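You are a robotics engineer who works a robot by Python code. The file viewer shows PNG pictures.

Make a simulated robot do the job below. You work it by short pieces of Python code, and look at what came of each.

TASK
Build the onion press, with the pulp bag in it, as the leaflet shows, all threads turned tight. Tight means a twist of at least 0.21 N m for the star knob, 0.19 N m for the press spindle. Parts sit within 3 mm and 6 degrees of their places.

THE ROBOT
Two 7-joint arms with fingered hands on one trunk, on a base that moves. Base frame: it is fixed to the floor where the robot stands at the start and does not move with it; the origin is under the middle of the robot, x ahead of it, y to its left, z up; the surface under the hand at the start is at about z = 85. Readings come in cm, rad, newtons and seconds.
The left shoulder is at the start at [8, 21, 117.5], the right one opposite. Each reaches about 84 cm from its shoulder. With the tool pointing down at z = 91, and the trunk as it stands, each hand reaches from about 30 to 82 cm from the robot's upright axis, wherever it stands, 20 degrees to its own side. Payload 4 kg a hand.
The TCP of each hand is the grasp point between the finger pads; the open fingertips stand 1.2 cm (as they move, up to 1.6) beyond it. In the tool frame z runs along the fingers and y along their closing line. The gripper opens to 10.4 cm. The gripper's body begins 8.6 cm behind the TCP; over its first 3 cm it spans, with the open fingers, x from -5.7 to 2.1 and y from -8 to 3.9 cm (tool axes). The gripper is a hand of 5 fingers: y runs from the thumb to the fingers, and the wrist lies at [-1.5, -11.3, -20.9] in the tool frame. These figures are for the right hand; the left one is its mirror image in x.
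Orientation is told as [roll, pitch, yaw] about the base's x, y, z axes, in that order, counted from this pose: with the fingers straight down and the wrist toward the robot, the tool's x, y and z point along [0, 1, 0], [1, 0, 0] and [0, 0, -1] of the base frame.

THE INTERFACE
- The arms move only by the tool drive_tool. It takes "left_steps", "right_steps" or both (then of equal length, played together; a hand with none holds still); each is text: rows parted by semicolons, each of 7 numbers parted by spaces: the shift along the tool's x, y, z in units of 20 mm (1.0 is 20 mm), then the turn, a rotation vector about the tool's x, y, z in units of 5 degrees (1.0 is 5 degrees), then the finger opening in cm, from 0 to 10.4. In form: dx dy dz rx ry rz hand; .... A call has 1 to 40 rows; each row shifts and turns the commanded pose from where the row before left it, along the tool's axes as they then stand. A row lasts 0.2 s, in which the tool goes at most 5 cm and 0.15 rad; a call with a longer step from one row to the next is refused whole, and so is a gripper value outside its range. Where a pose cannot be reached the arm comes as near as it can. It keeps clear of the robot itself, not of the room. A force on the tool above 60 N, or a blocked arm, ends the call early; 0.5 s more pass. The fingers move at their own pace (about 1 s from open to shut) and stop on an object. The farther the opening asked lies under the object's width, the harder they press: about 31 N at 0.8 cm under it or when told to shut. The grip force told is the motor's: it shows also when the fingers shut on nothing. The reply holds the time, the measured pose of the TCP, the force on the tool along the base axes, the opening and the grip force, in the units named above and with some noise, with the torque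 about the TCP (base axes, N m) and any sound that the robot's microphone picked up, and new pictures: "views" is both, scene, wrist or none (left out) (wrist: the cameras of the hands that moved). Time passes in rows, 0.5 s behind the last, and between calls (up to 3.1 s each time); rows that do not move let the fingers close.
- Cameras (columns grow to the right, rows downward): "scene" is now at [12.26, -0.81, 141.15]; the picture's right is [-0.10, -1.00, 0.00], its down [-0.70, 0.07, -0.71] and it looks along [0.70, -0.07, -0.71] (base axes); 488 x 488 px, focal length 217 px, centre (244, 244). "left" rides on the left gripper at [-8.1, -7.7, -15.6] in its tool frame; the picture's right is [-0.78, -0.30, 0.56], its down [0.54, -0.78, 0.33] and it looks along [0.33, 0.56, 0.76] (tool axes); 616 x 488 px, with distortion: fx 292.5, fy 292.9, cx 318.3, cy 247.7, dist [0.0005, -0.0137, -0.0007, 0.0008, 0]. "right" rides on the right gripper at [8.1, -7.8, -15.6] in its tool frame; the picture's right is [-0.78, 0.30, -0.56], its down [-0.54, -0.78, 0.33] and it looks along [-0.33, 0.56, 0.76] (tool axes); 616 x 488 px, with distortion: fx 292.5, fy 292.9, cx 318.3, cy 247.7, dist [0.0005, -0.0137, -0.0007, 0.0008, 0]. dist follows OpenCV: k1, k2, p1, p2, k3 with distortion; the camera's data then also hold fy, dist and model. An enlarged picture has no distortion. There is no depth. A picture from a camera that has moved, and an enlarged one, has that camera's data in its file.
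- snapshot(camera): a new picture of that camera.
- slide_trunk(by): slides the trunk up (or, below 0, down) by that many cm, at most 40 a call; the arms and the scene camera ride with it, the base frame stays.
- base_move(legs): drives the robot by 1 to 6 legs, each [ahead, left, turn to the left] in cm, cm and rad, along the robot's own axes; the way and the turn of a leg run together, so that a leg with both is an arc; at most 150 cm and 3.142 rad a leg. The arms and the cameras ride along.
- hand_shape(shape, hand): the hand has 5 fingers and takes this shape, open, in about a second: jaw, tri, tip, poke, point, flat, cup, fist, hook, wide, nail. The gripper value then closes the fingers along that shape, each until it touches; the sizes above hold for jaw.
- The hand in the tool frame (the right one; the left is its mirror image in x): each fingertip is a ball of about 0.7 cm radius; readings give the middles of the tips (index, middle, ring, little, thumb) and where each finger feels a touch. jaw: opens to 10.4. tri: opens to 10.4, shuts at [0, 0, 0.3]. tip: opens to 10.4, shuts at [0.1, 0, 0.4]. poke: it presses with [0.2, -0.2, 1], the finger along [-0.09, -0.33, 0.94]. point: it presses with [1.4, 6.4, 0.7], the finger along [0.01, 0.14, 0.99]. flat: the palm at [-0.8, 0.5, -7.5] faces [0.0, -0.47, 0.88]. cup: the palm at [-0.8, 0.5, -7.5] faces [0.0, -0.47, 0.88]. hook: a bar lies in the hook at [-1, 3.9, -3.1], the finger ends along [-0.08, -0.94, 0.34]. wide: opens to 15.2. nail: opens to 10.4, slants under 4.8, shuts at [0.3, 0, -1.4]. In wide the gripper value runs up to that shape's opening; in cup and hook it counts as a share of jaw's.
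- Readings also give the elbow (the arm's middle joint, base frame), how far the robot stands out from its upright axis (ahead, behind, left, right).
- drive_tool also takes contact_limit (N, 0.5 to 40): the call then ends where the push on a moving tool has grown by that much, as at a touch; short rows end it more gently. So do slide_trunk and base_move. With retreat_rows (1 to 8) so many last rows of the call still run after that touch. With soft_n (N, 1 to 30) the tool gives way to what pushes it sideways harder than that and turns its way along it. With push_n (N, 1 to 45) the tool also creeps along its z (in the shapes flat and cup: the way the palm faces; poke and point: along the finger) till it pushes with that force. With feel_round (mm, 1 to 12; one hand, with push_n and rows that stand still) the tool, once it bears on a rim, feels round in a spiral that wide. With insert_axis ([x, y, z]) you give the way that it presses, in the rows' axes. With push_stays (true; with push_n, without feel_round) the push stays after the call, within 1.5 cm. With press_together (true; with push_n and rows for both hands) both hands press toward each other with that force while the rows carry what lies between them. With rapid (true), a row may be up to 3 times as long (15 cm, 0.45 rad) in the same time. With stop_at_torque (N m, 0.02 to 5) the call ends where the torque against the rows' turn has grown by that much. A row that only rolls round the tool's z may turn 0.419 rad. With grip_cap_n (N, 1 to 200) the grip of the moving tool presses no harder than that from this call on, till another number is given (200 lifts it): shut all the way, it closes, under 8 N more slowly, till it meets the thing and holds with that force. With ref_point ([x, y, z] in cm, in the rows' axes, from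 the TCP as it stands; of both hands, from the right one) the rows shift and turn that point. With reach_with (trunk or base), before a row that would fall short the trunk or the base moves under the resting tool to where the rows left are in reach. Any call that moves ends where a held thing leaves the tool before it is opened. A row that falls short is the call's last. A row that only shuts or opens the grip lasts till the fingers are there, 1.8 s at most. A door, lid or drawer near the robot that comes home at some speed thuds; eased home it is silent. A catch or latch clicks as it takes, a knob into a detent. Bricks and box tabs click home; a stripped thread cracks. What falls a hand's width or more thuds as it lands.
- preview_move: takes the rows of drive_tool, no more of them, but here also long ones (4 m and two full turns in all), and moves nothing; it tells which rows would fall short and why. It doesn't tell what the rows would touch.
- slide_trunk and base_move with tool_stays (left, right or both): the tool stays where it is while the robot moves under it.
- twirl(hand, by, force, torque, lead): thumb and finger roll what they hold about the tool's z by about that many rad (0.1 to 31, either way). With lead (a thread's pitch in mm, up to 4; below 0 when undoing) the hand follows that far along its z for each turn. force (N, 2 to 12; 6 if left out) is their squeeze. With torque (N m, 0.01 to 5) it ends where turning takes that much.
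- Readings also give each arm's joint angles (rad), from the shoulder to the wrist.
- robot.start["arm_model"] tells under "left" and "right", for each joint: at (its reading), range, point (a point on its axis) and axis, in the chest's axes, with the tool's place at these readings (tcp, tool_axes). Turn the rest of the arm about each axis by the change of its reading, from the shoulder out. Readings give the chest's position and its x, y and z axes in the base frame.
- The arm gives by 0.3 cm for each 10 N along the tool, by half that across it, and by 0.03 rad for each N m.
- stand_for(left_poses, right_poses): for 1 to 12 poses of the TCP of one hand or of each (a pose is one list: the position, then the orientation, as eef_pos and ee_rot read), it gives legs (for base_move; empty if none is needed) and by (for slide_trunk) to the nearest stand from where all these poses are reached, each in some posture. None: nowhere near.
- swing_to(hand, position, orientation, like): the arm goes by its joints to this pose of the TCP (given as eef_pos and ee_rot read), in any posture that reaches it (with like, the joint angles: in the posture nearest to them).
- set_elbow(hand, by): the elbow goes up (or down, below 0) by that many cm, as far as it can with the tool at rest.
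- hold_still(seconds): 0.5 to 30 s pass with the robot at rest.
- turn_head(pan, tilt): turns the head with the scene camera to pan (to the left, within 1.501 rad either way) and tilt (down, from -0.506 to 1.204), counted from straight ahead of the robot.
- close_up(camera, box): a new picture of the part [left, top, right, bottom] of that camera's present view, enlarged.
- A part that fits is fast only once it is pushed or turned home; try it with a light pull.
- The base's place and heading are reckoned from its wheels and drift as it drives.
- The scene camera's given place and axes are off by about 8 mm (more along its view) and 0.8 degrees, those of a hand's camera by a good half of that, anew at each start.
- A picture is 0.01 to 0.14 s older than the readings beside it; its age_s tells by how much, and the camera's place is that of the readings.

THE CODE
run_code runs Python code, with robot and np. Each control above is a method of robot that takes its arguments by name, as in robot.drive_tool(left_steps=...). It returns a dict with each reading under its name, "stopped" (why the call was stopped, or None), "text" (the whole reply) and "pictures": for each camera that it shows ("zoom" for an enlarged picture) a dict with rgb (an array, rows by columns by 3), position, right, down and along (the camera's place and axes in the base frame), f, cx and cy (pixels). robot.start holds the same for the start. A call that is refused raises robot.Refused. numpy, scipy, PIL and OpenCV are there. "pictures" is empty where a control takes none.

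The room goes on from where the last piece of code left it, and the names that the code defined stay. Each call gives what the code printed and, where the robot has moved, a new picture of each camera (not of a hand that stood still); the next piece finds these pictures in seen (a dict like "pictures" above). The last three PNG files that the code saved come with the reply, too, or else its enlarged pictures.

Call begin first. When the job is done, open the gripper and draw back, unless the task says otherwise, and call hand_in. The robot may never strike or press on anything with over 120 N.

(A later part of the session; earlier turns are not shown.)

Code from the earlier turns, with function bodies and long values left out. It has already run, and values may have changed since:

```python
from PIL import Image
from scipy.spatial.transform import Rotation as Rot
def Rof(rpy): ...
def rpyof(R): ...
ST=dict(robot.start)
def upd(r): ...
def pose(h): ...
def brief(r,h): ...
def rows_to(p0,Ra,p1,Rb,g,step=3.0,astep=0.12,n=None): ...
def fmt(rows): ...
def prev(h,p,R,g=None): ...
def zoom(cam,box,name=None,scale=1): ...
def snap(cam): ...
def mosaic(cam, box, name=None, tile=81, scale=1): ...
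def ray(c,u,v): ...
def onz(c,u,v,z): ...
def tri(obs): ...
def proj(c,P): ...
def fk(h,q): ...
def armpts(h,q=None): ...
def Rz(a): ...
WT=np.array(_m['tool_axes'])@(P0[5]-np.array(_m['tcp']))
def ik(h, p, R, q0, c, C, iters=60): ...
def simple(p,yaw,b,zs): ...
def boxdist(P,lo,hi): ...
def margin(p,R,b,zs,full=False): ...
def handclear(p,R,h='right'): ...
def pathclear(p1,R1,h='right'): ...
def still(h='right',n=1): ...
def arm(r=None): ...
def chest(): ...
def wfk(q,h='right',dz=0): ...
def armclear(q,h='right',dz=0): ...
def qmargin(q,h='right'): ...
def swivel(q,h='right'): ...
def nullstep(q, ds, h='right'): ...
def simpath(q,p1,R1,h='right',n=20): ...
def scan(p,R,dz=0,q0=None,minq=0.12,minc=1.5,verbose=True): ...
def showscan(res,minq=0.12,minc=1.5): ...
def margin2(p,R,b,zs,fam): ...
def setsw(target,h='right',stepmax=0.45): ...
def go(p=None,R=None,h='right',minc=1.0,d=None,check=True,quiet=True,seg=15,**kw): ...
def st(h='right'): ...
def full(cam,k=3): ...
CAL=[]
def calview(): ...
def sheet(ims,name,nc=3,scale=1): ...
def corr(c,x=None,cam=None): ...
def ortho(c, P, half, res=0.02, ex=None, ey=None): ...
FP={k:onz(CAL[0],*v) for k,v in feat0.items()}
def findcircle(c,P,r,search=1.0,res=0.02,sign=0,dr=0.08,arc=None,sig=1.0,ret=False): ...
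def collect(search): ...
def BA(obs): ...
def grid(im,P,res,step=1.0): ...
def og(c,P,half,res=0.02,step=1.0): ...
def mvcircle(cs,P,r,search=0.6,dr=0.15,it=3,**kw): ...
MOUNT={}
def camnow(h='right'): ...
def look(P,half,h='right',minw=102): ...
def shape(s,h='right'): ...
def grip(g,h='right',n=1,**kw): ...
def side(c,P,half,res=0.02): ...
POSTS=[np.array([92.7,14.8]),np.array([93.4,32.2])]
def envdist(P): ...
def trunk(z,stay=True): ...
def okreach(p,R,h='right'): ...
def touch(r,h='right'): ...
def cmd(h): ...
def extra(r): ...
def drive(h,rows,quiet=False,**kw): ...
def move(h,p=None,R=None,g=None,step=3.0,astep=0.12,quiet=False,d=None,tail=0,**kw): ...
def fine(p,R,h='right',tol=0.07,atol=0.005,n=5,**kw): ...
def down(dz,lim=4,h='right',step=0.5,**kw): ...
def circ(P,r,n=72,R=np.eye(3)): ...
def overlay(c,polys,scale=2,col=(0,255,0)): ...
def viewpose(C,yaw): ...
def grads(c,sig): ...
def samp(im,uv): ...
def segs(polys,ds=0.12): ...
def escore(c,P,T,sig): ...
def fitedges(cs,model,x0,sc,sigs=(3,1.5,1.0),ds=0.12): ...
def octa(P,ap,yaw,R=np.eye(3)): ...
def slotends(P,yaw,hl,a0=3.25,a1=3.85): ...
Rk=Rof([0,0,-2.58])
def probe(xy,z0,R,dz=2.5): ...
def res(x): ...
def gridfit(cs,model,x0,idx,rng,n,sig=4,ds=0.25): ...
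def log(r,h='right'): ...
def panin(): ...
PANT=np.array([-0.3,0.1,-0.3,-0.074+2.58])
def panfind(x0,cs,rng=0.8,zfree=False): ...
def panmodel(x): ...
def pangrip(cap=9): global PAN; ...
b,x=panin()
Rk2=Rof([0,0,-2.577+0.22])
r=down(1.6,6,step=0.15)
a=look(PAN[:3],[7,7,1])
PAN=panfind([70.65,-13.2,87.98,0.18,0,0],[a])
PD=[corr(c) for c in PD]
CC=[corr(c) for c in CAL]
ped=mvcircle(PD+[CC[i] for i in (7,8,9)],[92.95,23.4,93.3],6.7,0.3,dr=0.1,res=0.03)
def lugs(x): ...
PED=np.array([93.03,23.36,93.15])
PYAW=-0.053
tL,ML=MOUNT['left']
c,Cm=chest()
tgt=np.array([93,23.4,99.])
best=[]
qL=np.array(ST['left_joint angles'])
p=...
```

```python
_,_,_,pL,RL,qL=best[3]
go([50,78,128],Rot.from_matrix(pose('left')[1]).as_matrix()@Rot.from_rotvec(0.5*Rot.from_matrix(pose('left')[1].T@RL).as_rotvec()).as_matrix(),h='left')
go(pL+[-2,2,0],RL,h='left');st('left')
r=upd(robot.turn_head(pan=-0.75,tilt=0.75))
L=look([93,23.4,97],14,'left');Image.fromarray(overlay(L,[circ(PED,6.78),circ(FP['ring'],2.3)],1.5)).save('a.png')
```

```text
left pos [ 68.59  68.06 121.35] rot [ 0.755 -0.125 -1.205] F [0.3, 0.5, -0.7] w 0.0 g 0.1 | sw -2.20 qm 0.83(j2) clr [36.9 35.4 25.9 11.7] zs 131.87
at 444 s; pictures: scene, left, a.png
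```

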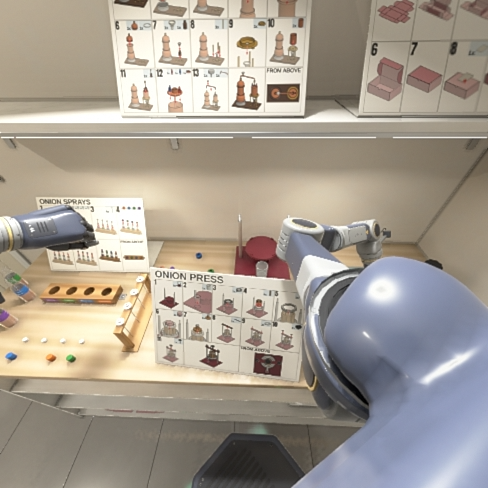

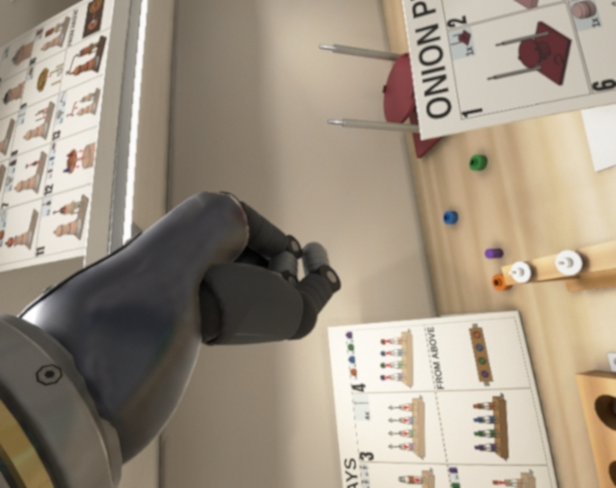

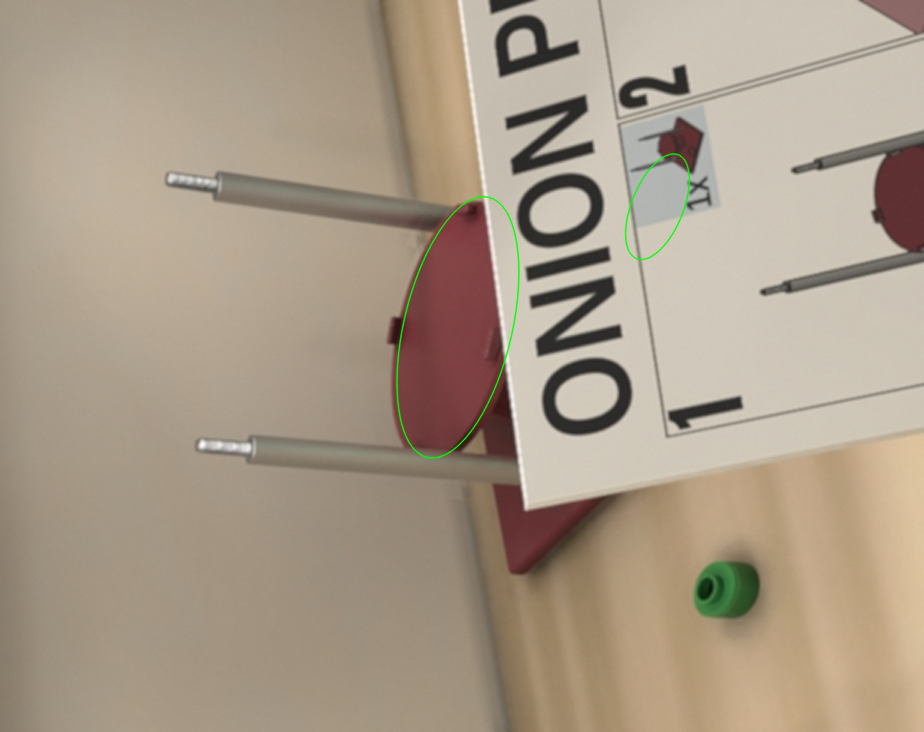

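```python
def pangrip(cap=9):
    global PAN
    a=look(PAN[:3],[7,7,1]);PAN=panfind([PAN[0],PAN[1],87.98,PAN[3],0,0],[a],0.3)
    T=PAN[:3]*[1,1,0]-Rk@[-0.3,0.0,0];z=pose('right')[0][2]
    fine(T+[0,0,z],Rk);grip(13.0,n=2,quiet=True);r=down(z-87.4,3);fine(T+[0,0,87.4],Rk)
    r=grip(12.3,n=3,grip_cap_n=cap,quiet=True)
    r=down(0.55,2.5,step=0.1);log(r)
    for g_ in (11.8,11.4,11.0):
        r=grip(g_,n=3,quiet=True)
    log(r)
pangrip(9)
r=move('right',d=[0,0,1.0],step=0.25,tail=3,quiet=True);log(r)
PANT=np.array([-0.3,-0.05,-1.0,PAN[3]-ST['right_ee_rot'][2]]);b,x=panin()
p,R=pose('right');PANT=np.r_[R.T@(x[:3]-p),x[3]-ST['right_ee_rot'][2]]
assert PANT[2]<-0.8 and r['right_contact_force'][2]<-2.5
go([72,-13,98.5],Rk,step=1.5);trunk(137)
go([73,-12,99],[0,0,-1.3],step=1.5,astep=0.1);go([75,-6,99],[0,0,0],step=1.5,astep=0.1);st()
yw=np.pi+PYAW-PANT[3];Rp=Rof([0,0,yw]);print(yw)
go([80,14,99],Rp,step=2);go([82,23,98.5],Rp,step=2);st()
T=PED*[1,1,0]-Rp@(PANT[:3]*[1,1,0])
r=go(T+[0,0,96],Rp,step=1.5,contact_limit=5);fine(T+[0,0,96],Rp,n=2);log(r);st()
b,x=panin()
p=pose('right')[0];L=look([93,23.4,95],8,'left')
sheet([overlay(b,panmodel(x)+[circ(PED,6.78)],1),side(L,[93,23.4,95],(10,8),0.033)],'a.png')
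```

```text
pan [ 70.62  -13.209  87.98    0.159   0.      0.   ] 0.346
t=451.2 right pos [70.77, -13.6, 87.42] rot [0.0, 0.0, -2.584] F [-0.4, 0.6, -0.2] T [-0.01, 0.02, -0.02] w 13.07 g 0.1 stop: None
t=457.7 right pos [70.65, -13.37, 86.93] rot [0.0, -0.002, -2.582] F [-1.2, 0.1, 2.1] T [-0.08, 0.07, 0.02] w 12.39 g 0.0 stop: None
 z [70.65, -13.37, 86.93] F [-1.2, 0.1, 2.1] T [-0.08, 0.07, 0.02] w 12.39 g 0.0 [[0.55, 6.89, -0.31], [-1.11, 6.8, -0.09], [-2.8, 6.9, -0.44], [-4.29, 6.65, -2.53], [-0.02, -6.96, -0.38]] ['[[0.6, 5.97, -1.51], -, -, -, -]'] 
 z [70.7, -13.36, 86.83] F [-0.2, 0.5, 3.8] T [-0.08, 0.06, -0.02] w 11.77 g 9.3 [[0.58, 6.77, -0.28], [-1.04, 6.56, -0.08], [-2.76, 6.18, -0.06], [-4.3, 5.92, -2.07], [-0.03, -6.38, -0.15]] ['[[0.68, 6.08, -1.43], [-0.99, 6.04, -0.05], [-2.45, 5.74, -0.27], -, [-0.04, -5.88, -1.24]]'] 
 z [70.78, -13.36, 87.83] F [0.6, 0.4, -4.0] T [-0.02, 0.0, 0.02] w 11.77 g 8.8 [[0.65, 6.65, -0.18], [-1.04, 6.56, -0.08], [-2.82, 6.22, 0.05], [-4.3, 5.92, -2.07], [-0.03, -6.38, -0.15]] ['[[0.69, 6.14, -1.34], [-1.08, 6.09, 0.05], [-2.43, 5.67, -0.29], -, [0.04, -5.82, -1.35]]'] 
pan [ 70.773 -13.223  88.87    0.174  -0.013  -0.001] in tool [-0.12  -0.068 -1.039] 2.755 0.306
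right pos [74.94 -5.94 99.05] rot [0.002 0.    0.004] F [-1.6, -1.2, -4.3] w 11.84 g 8.7 | sw -1.71 qm 0.63(j6) clr [ 9.7  8.2  8.5 10.1] zs 137.73
0.3337927898203037
right pos [82.04 23.04 98.57] rot [-0.004 -0.003  0.336] F [0.2, 0.2, -3.1] w 11.82 g 9.2 | sw -1.54 qm 0.63(j3) clr [14.9 13.4  6.7  4.8] zs 137.15
 z [93.02, 23.39, 95.92] F [0.3, -0.4, -3.4] T [0.0, -0.02, -0.02] w 11.74 g 9.1 [[0.61, 6.72, -0.16], [-1.11, 6.5, 0.01], [-2.81, 6.1, 0.0], [-4.3, 5.92, -2.07], [-0.08, -6.44, -0.04]] ['[[0.65, 6.03, -1.06], [-1.0, 5.9, 0.03], [-2.62, 5.57, -0.44], -, [0.05, -5.94, -1.24]]'] 
right pos [93.1  23.49 95.98] rot [ 0.003 -0.001  0.335] F [-0.5, -0.7, -3.7] w 11.93 g 8.8 | sw -1.53 qm 0.75(j3) clr [11.7 10.2  7.7  1. ] zs 137.24
pan [92.914 23.464 97.024  3.082  0.025  0.032] in tool [ 0.039 -0.183 -1.044] 2.747 0.313
at 487 s; pictures: scene, right, left, a.png
```

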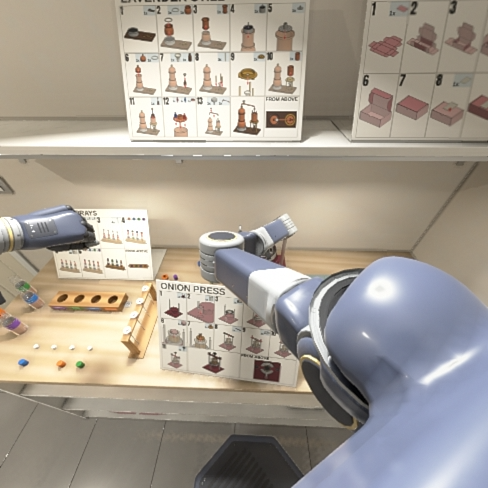

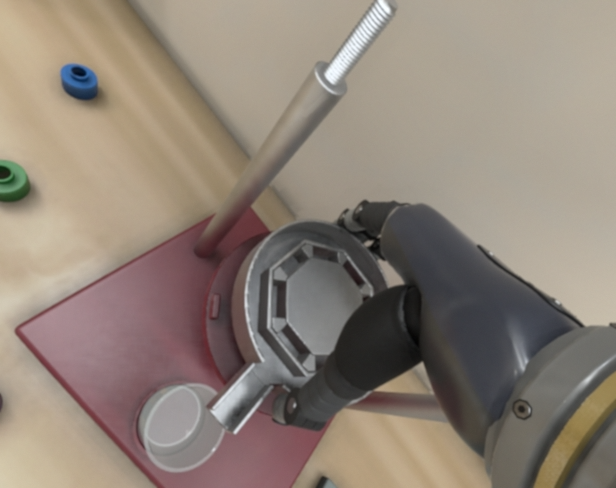

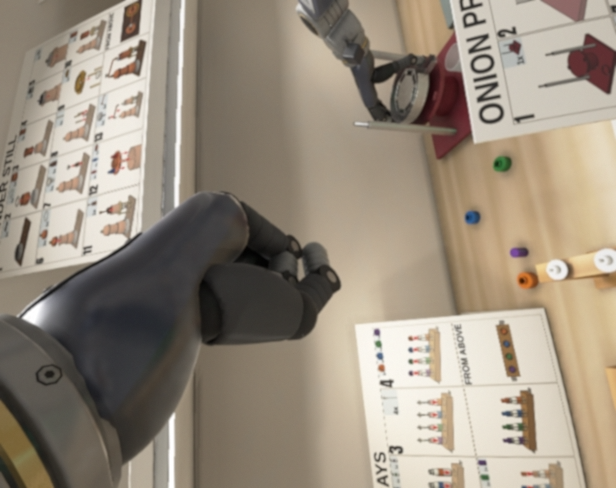

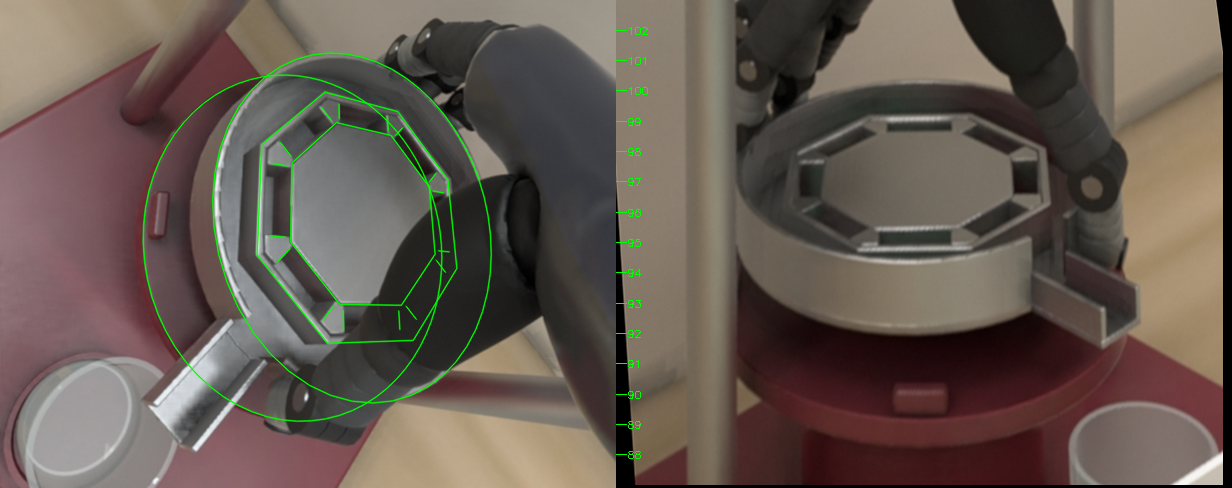

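```python
p=pose('right')[0]
move('right',[93.1,23.42,94.8],Rof([0,0,0.338]),step=0.5,quiet=True,contact_limit=3)
r=down(1.4,5.5,step=0.15);log(r)
b,x=panin();L=look([93,23.4,95],8,'left')
sheet([overlay(b,panmodel(x)+[circ(PED,6.78)],1),side(L,[93,23.4,95],(10,8),0.033)],'a.png')
```

```text
>> stopped in row 5 (right hand): the force on the tool changed by as much as was asked; the commanded pose now lies on the row's line, as far along as the tool got
t=489.2 right pos [93.1, 23.44, 94.75] rot [0.001, -0.003, 0.335] F [-0.2, -0.3, -1.9] T [-0.02, -0.11, -0.01] w 11.93 g 8.9 stop: stopped in row 5 (right hand): the force on the tool changed by as much as was asked; the commanded pose now lies on the row's line, as far along as the tool got
 z [93.1, 23.44, 94.75] F [-0.2, -0.3, -1.9] T [-0.02, -0.11, -0.01] w 11.93 g 8.9 [[0.69, 6.6, -0.23], [-1.11, 6.5, 0.01], [-2.73, 6.09, -0.11], [-4.3, 5.92, -2.07], [0.03, -6.32, -0.23]] ['[[0.71, 5.97, -0.99], [-1.0, 6.0, 0.01], [-2.49, 5.63, -0.09], -, [0.01, -5.95, -1.29]]'] stopped in row 5 (right hand): the force on the tool changed by as much as was asked; the commanded pose now lies on the row's line, as far along as the tool got
pan [92.989 23.38  95.64   3.088 -0.066  0.01 ] in tool [-0.019 -0.122 -0.89 ] 2.753 0.339
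at 489 s; pictures: scene, right, a.png
```

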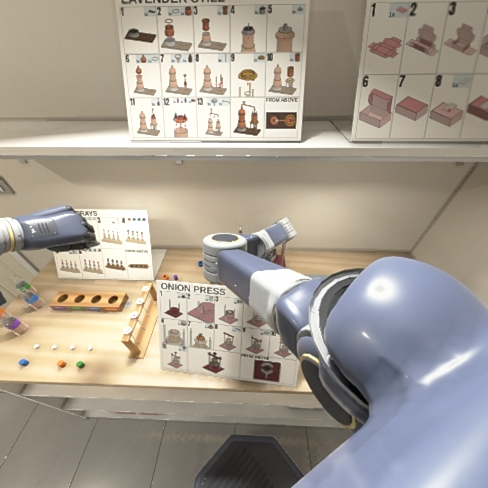

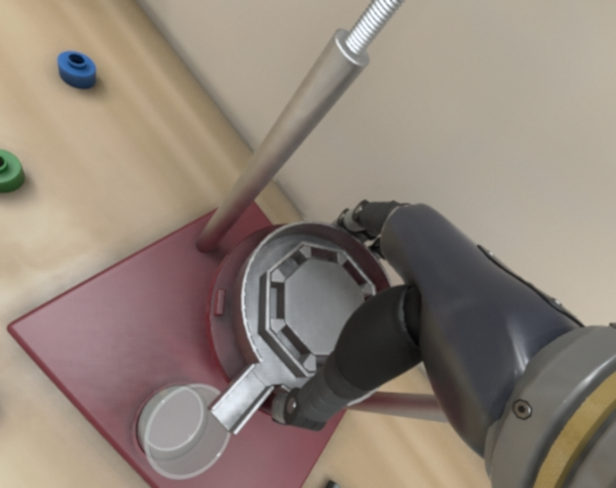

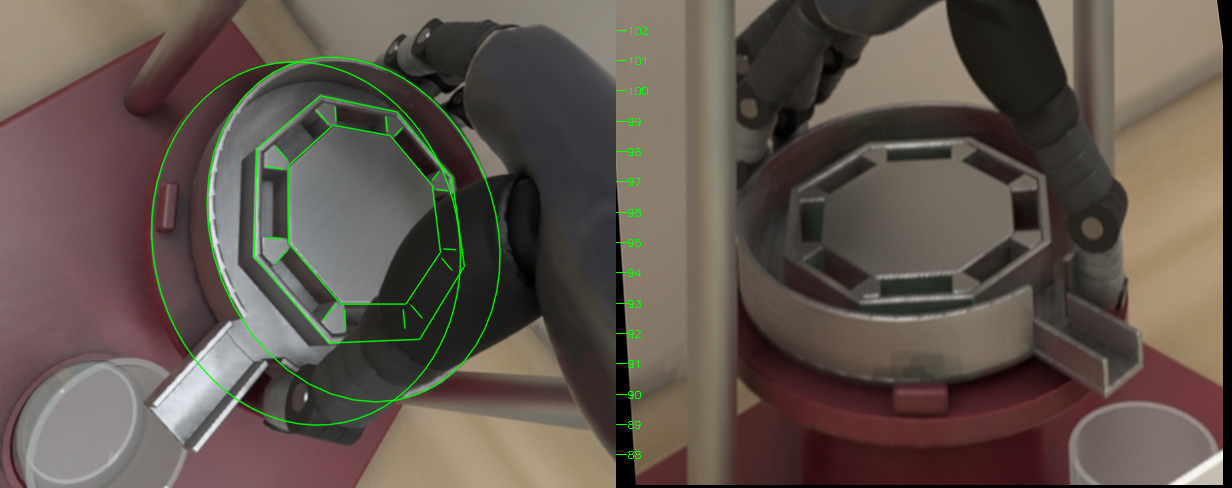

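```python
xl,s=fitedges(PD+[CC[i] for i in (7,8,9)],lugs,[93.04,23.35,93.7,-0.053,6.22,6.6,0.8],[.05,.05,.15,.01,.05,.05,.05],sigs=(2,1));print(xl,s)
sheet([og(b,[88.5,27.5,xl[2]],3,0.012),overlay(b,lugs(xl)+[circ(x[:3]+[0,0,0],0.05)],1)],'a.png')
M=Rot.from_rotvec([x[4],x[5],0]).as_matrix();bc=x[:3]-1.7*M[:,2];print('bottom centre',bc)
xb,s=fitedges([b],lambda t:[(bc+np.array([t[0]*np.cos(np.linspace(1.6,2.8,20)),t[0]*np.sin(np.linspace(1.6,2.8,20)),np.zeros(20)]).T@M.T)],[5.95],[0.1],sigs=(2,1));print('bottom radius',xb)
```

```text
[93.013 23.365 93.715 -0.051  6.157  6.586  0.75 ] 0.3250554176822211
bottom centre [92.972 23.268 93.944]
bottom radius [5.844]
at 489 s; pictures: a.png
```

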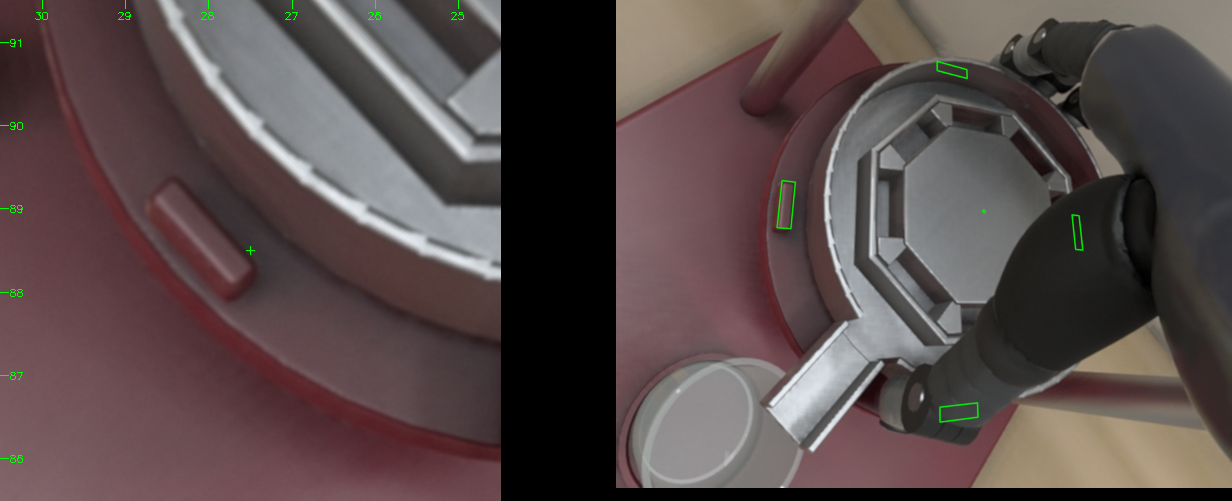

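```python
move('right',d=[0,0,0.35],quiet=True)
T=np.array([93.1,23.44,95.1])+[-0.14,0.17,0];fine(T,Rof([0,0,0.335]),n=3,tol=0.05)
r=down(1.5,5.5,step=0.12);log(r)
b,x=panin();L=look([93,23.4,95],8,'left')
sheet([overlay(b,panmodel(x)+lugs(xl),1),side(L,[93,23.4,95],(10,8),0.033)],'a.png')
```

```text
>> stopped in row 10 (right hand): the force on the tool changed by as much as was asked; the commanded pose now lies on the row's line, as far along as the tool got
t=494.7 right pos [92.86, 23.54, 94.41] rot [-0.002, -0.01, 0.333] F [-1.0, -0.4, -1.6] T [0.07, -0.16, 0.02] w 11.82 g 9.5 stop: stopped in row 10 (right hand): the force on the tool changed by as much as was asked; the commanded pose now lies on the row's line, as far along as the tool got
 z [92.86, 23.54, 94.41] F [-1.0, -0.4, -1.6] T [0.07, -0.16, 0.02] w 11.82 g 9.5 [[0.6, 6.58, -0.22], [-1.11, 6.5, 0.01], [-2.68, 5.91, -0.03], [-4.3, 5.92, -2.07], [0.03, -6.32, -0.23]] ['[[0.6, 6.02, -0.93], [-0.97, 5.97, 0.01], [-2.48, 5.53, -0.4], -, [0.04, -5.88, -1.29]]'] stopped in row 10 (right hand): the force on the tool changed by as much as was asked; the commanded pose now lies on the row's line, as far along as the tool got
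pan [92.852 23.507 95.291  3.084  0.002  0.019] in tool [-0.03  -0.01  -0.881] 2.751 0.325
at 495 s; pictures: scene, a.png
```

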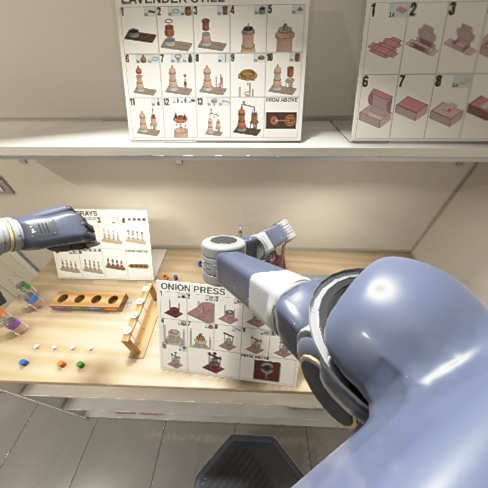

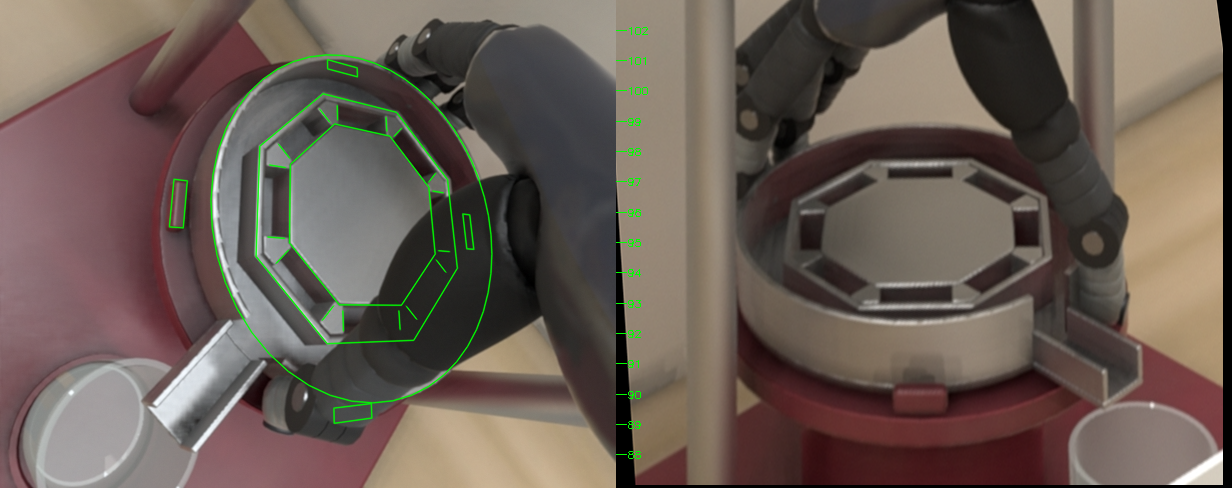

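```python
r=down(0.7,7,step=0.1);log(r)
b,x=panin()
grip(12.3,n=2,quiet=True);r=grip(13.2,n=2,quiet=True);log(r)
b,x=panin()
move('right',d=[0,0,5],step=1,quiet=True)
go([90,22,104],[0,0,0.1]);still();c1=look([93,23.4,95],[7,7,1]);L=look([93,23.4,95],8,'left')
go([90,23,104],[0,0,-0.5]);still();c2=look([93,23.4,95],[7,7,1])
x,s=fitedges([c1,c2],panmodel,x,[.1,.1,.1,.02,.01,.01],sigs=(3,2,1));print(x,s);PAN=x.copy()
xl2,s=fitedges([c1,c2],lugs,xl,[.05,.05,.15,.01,0,0,0],sigs=(2,1));print(xl2)
sheet([overlay(c1,panmodel(x)+lugs(xl2),1),overlay(c2,panmodel(x)+lugs(xl2),1),side(L,[93,23.4,95],(10,8),0.033)],'a.png',scale=0.8)
```

```text
>> stopped in row 7 (right hand): the force on the tool changed by as much as was asked; the commanded pose now lies on the row's line, as far along as the tool got
t=496.6 right pos [92.9, 23.59, 94.35] rot [0.0, -0.014, 0.335] F [-1.7, -1.1, -0.7] T [0.06, -0.22, 0.08] w 11.75 g 8.8 stop: stopped in row 7 (right hand): the force on the tool changed by as much as was asked; the commanded pose now lies on the row's line, as far along as the tool got
 z [92.9, 23.59, 94.35] F [-1.7, -1.1, -0.7] T [0.06, -0.22, 0.08] w 11.75 g 8.8 [[0.6, 6.58, -0.22], [-1.11, 6.5, 0.01], [-2.85, 6.15, -0.08], [-4.3, 5.92, -2.07], [0.03, -6.41, -0.1]] ['[[0.59, 6.02, -1.14], [-1.02, 6.06, 0.0], [-2.68, 5.63, -0.35], -, [0.04, -5.9, -1.35]]'] stopped in row 7 (right hand): the force on the tool changed by as much as was asked; the commanded pose now lies on the row's line, as far along as the tool got
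pan [92.711 23.55  95.3    3.087  0.005  0.01 ] in tool [ 0.024 -0.178 -0.953] 2.752 0.324
 z [92.95, 23.59, 94.45] F [-0.4, -0.4, 1.0] T [-0.01, -0.01, 0.0] w 13.13 g 0.0 [[0.55, 7.27, -0.61], [-1.11, 7.34, -0.5], [-2.78, 7.32, -0.97], [-4.17, 6.6, -2.59], [0.04, -7.27, -0.78]] [] 
pan [92.825 23.449 95.114  3.088  0.008  0.005] in tool [-0.089 -0.157 -0.666] 2.753 0.334
Traceback (most recent call last):
  File "code60", line 7, in <module>
    go([90,22,104],[0,0,0.1]);still();c1=look([93,23.4,95],[7,7,1]);L=look([93,23.4,95],8,'left')
    ~~^^^^^^^^^^^^^^^^^^^^^^^
  File "code21", line 13, in go
    if e>0.3 or m.min()<minc: raise RuntimeError(f'plan: err {e:.2f} clearance {m} q {qs[-1]}')
                              ^^^^^^^^^^^^^^^^^^^^^^^^^^^^^^^^^^^^^^^^^^^^^^^^^^^^^^^^^^^^^^^^^
RuntimeError: plan: err 0.02 clearance [13.619 12.119  8.521  0.884] q [ 0.02   1.382  1.792  1.385 -0.841 -0.933 -1.078]
at 500 s; pictures: scene, right, 617_zoom.png, 620_zoom.png
```

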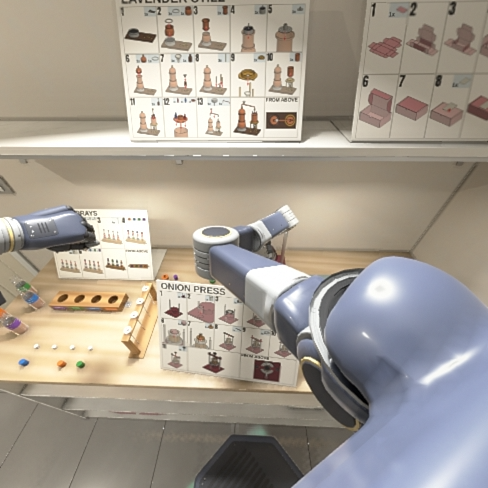

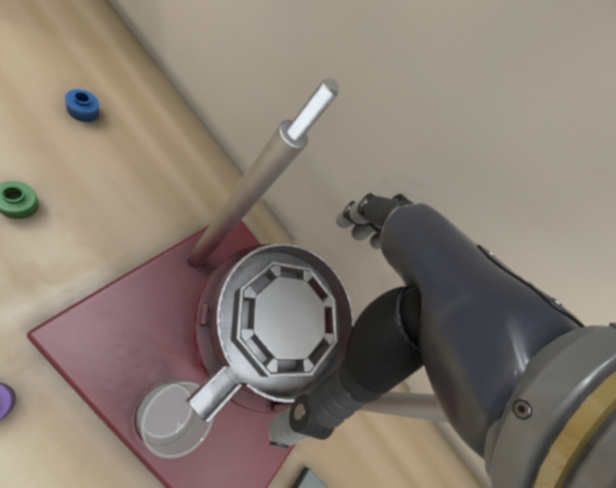

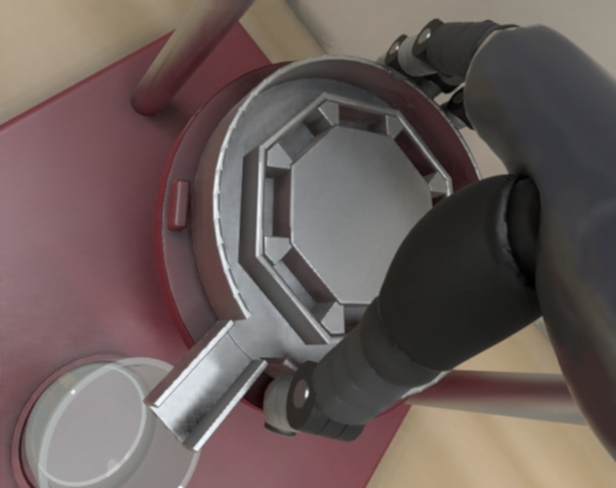

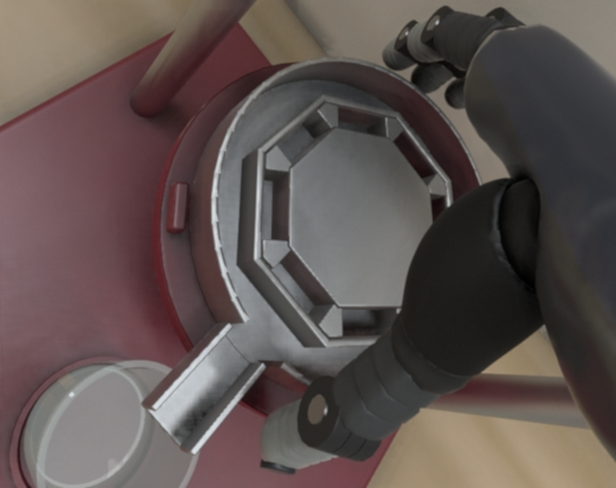

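```python
go([89,23.6,103],None,minc=0.3);go([87,24,104],[0,0,0.1]);still();c1=look([93,23.4,95],[7,7,1]);L=look([93,23.4,95],8,'left')
shape('tip');grip(2.5,quiet=True)
go([88,22,104],[0,0,-0.5]);still();c2=look([93,23.4,95],[7,7,1])
go([89,22,104],[0,0,0.0]);still();c3=look([93,23.4,95],[7,7,1])
x,s=fitedges([c1,c2,c3],panmodel,x,[.1,.1,.1,.02,.01,.01],sigs=(3,2,1));print(x,s);PAN=x.copy()
for c in (c1,c2,c3): print(fitedges([c],panmodel,PAN,[.05,.05,0,.01,0,0],sigs=(1.5,1)))
sheet([og(c,[93,23.36,93.9],7.5,0.03) for c in (c2,c3)]+[side(L,[93,23.4,95],(10,8),0.033)],'a.png',scale=0.8)
print('wall',onz(c2,*proj(c2,[[103,23,85]])[0],85))
```

```text
[92.84  23.507 95.216  3.088  0.01   0.009] 0.42316148310072527
(array([92.83 , 23.497, 95.216,  3.085,  0.01 ,  0.009]), np.float64(0.45089216787986114))
(array([92.805, 23.522, 95.216,  3.09 ,  0.01 ,  0.009]), np.float64(0.4027486539661121))
(array([92.847, 23.506, 95.216,  3.085,  0.01 ,  0.009]), np.float64(0.4300130934147706))
wall [103.  23.  85.]
at 510 s; pictures: scene, right, a.png
```

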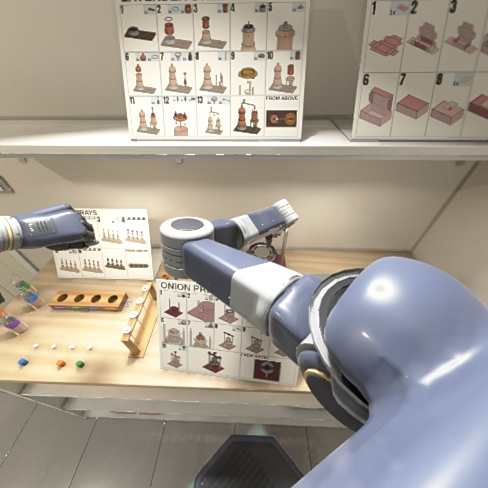

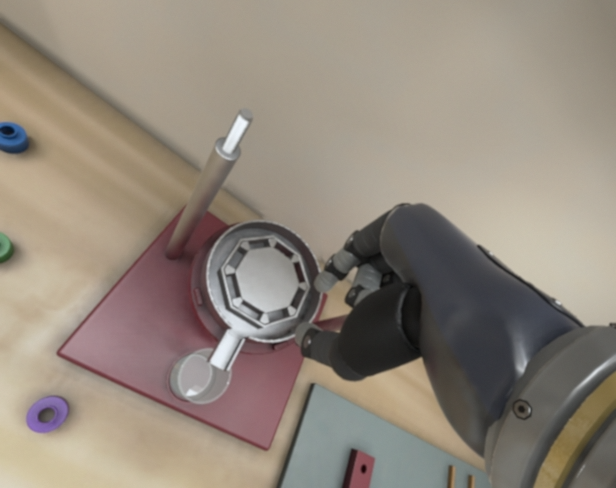

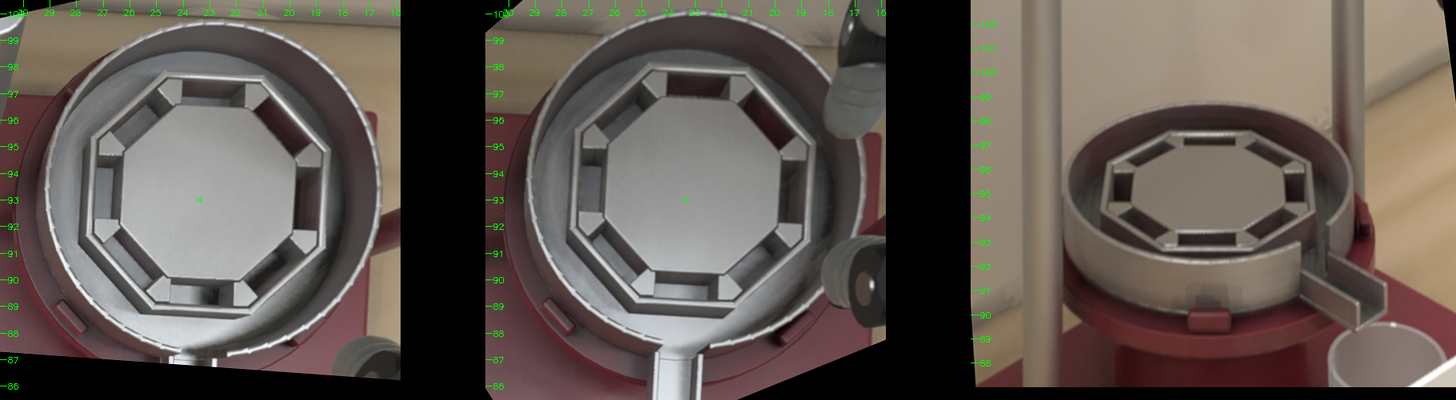

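```python
PV=[]
for p,rpy in [([86,16,111],[0,0,-0.3]),([84,20,111],[0,0,0.5]),([85,24,111],[0,0,-0.7])]:
    try:
        go(p,rpy);still();PV.append([look([c[0],c[1],107.5],2.2) for c in POSTS]);st()
    except RuntimeError as e: print('skip',e)
sheet([v[i]['rgb'] for i in (0,1) for v in PV],'a.png',nc=len(PV),scale=0.6)
go([88,23.4,106],[0,0,0]);grip(0.3,quiet=True);go([92.85,23.5,100],[0,0,0])
probe([92.85,23.5],97.3,Rof([0,0,0]),1.6)
go([88,22,105],[0,0,0])
```

```text
right pos [ 86.08  15.82 110.94] rot [ 0.002  0.005 -0.298] F [-0.1, -0.1, -1.3] w 2.54 g 0.0 | sw -1.45 qm 0.60(j2) clr [17.4 15.9  3.2  1.9] zs 137.47
right pos [ 84.1   20.1  110.92] rot [-0.003  0.005  0.5  ] F [-0.1, 0.0, 0.2] w 2.54 g 0.0 | sw -1.46 qm 0.60(j2) clr [14.8 13.3  3.1  1.9] zs 137.3
right pos [ 85.16  24.01 110.98] rot [-0.002  0.    -0.703] F [-0.9, 0.2, 0.4] w 2.54 g 0.1 | sw -1.54 qm 0.67(j2) clr [23.3 21.8  3.2  1.9] zs 137.46
  >> stopped in row 9 (right hand): the force on the tool changed by as much as was asked; the commanded pose now lies on the row's line, as far along as the tool got
t=526.6 right pos [92.83, 23.62, 96.3] rot [0.003, 0.003, -0.001] F [1.1, -0.6, 0.2] T [-0.04, 0.04, 0.0] w 0.46 g 0.1 stop: stopped in row 9 (right hand): the force on the tool changed by as much as was asked; the commanded pose now lies on the row's line, as far along as the tool got
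[[0.12, 0.8, 0.43], [-0.87, -0.41, -4.69], [-2.45, -0.69, -5.6], [-3.68, -0.79, -6.27], [-0.04, -0.94, 0.28]] ['right_touch: [[0.45, 1.03, 1.26], -, -, -, -]'] tips low z [np.float64(95.17), np.float64(95.32)]
at 529 s; pictures: scene, right, a.png
```

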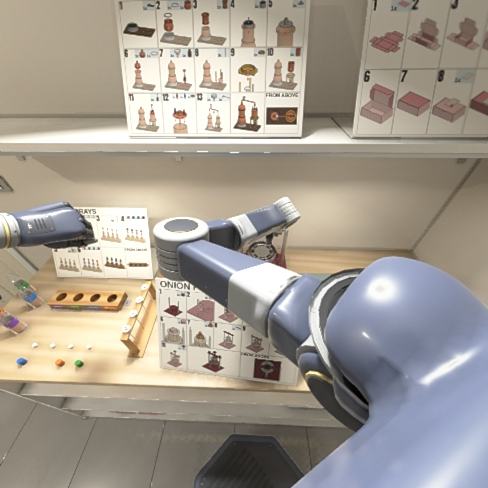

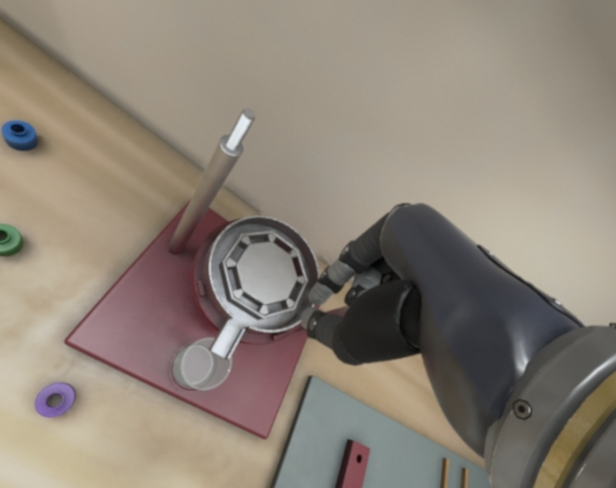

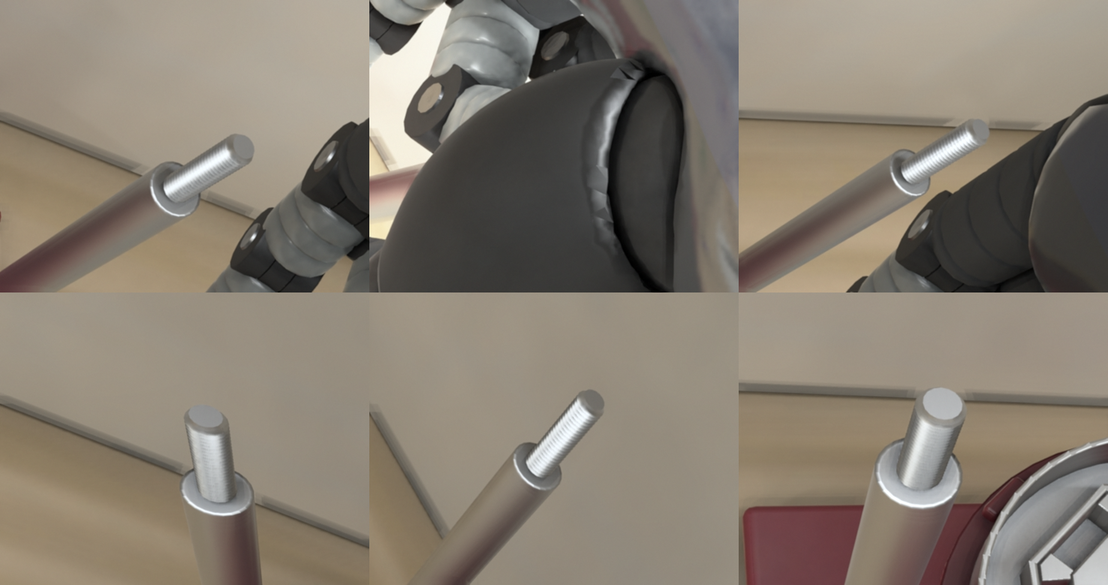

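```python
k=1/0.6
pr=tri([(PV[0][0],241*k,148*k),(PV[2][0],(979-739)*k,130*k)]);pl=tri([(PV[0][1],205*k,(416-293)*k),(PV[1][1],(592-370)*k,(400-293)*k),(PV[2][1],(943-739)*k,(404-293)*k)]);print(pr,pl,(pr[0]+pl[0])/2,np.linalg.norm(pr[0]-pl[0]))
sr=tri([(PV[0][0],175*k,189*k),(PV[2][0],(910-739)*k,172*k)]);sl=tri([(PV[0][1],217*k,(491-293)*k),(PV[1][1],(537-370)*k,(466-293)*k),(PV[2][1],(918-739)*k,(473-293)*k)]);print(sr,sl)
POSTS=[pr[0][:2].copy(),pl[0][:2].copy()]
go([80,8,105],[0,0,0.1]);grip(3.0,quiet=True);trunk(143);st()
SV=[]
for p,rpy in [([70,-5,103],[0,0,0.2]),([64,-12,102],[0,0,0.0]),([63,0,102],[0,0,0.7]),([60,-10,102],[0,0,0.6])]:
    try:
        go(p,rpy);SV.append(corr(calview()))
    except RuntimeError as e: print('skip',e)
sheet([og(c,[57.3,-2,94.9],(11,6),0.03,2) for c in SV],'a.png',nc=2)
```

```text
(array([ 92.221,  14.821, 109.582]), [0.033, 0.033]) (array([ 93.123,  32.17 , 109.684]), [0.049, 0.038, 0.021]) [ 92.672  23.495 109.633] 17.372757043964583
(array([ 92.252,  14.806, 106.676]), [0.032, 0.032]) (array([ 93.135,  32.177, 106.738]), [0.071, 0.062, 0.036])
Traceback (most recent call last):
  File "code63", line 6, in <module>
    go([80,8,105],[0,0,0.1]);grip(3.0,quiet=True);trunk(143);st()
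    ~~^^^^^^^^^^^^^^^^^^^^^^
  File "code21", line 13, in go
    if e>0.3 or m.min()<minc: raise RuntimeError(f'plan: err {e:.2f} clearance {m} q {qs[-1]}')
                              ^^^^^^^^^^^^^^^^^^^^^^^^^^^^^^^^^^^^^^^^^^^^^^^^^^^^^^^^^^^^^^^^^
RuntimeError: plan: err 0.02 clearance [13.61  12.11   8.418  0.632] q [ 0.264  1.377  1.788  1.712 -0.685 -1.316 -1.54 ]
at 529 s; pictures: none, as the robot has not moved
```

```python
go([81,19,105],[0,0,0.0]);go([77,6,105],[0,0,0.1]);grip(3.0,quiet=True);trunk(143);st()
SV=[]
for p,rpy in [([70,-5,103],[0,0,0.2]),([64,-12,102],[0,0,0.0]),([63,0,102],[0,0,0.7]),([60,-10,102],[0,0,0.6])]:
    try:
        go(p,rpy);SV.append(corr(calview()))
    except RuntimeError as e: print('skip',e)
sheet([og(c,[57.3,-2,94.9],(11,6),0.03,2) for c in SV],'a.png',nc=2)
```

```text
right pos [ 76.99   5.88 104.84] rot [-0.001  0.002  0.099] F [0.7, -0.1, -0.6] w 3.13 g 0.1 | sw -1.65 qm 0.67(j3) clr [13.2 11.7 12.2  8.3] zs 142.92
right pos [ 69.99  -4.96 102.85] rot [0.006 0.    0.196] F [0.6, -0.7, 0.4] w 3.13 g 0.0 | sw -1.81 qm 0.42(j6) clr [12.3 10.8 11.6 12.5] zs 143.2
right pos [ 63.94 -11.95 101.87] rot [ 0.001 -0.004  0.002] F [-0.6, -0.3, -0.3] w 3.13 g 0.2 | sw -1.84 qm 0.43(j6) clr [11.5 10.  11.9 17.3] zs 143.18
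right pos [ 63.18  -0.03 101.98] rot [-0.005 -0.004  0.703] F [0.1, 1.1, -0.3] w 3.13 g 0.1 | sw -2.02 qm 0.06(j6) clr [ 8.4  6.9  8.6 10.8] zs 143.25
right pos [ 59.87  -9.98 102.  ] rot [-0.001  0.002  0.6  ] F [0.1, -0.3, -0.4] w 3.13 g 0.1 | sw -2.03 qm 0.08(j6) clr [ 9.3  7.8  9.8 17.5] zs 143.15
at 542 s; pictures: scene, right, left, a.png
```

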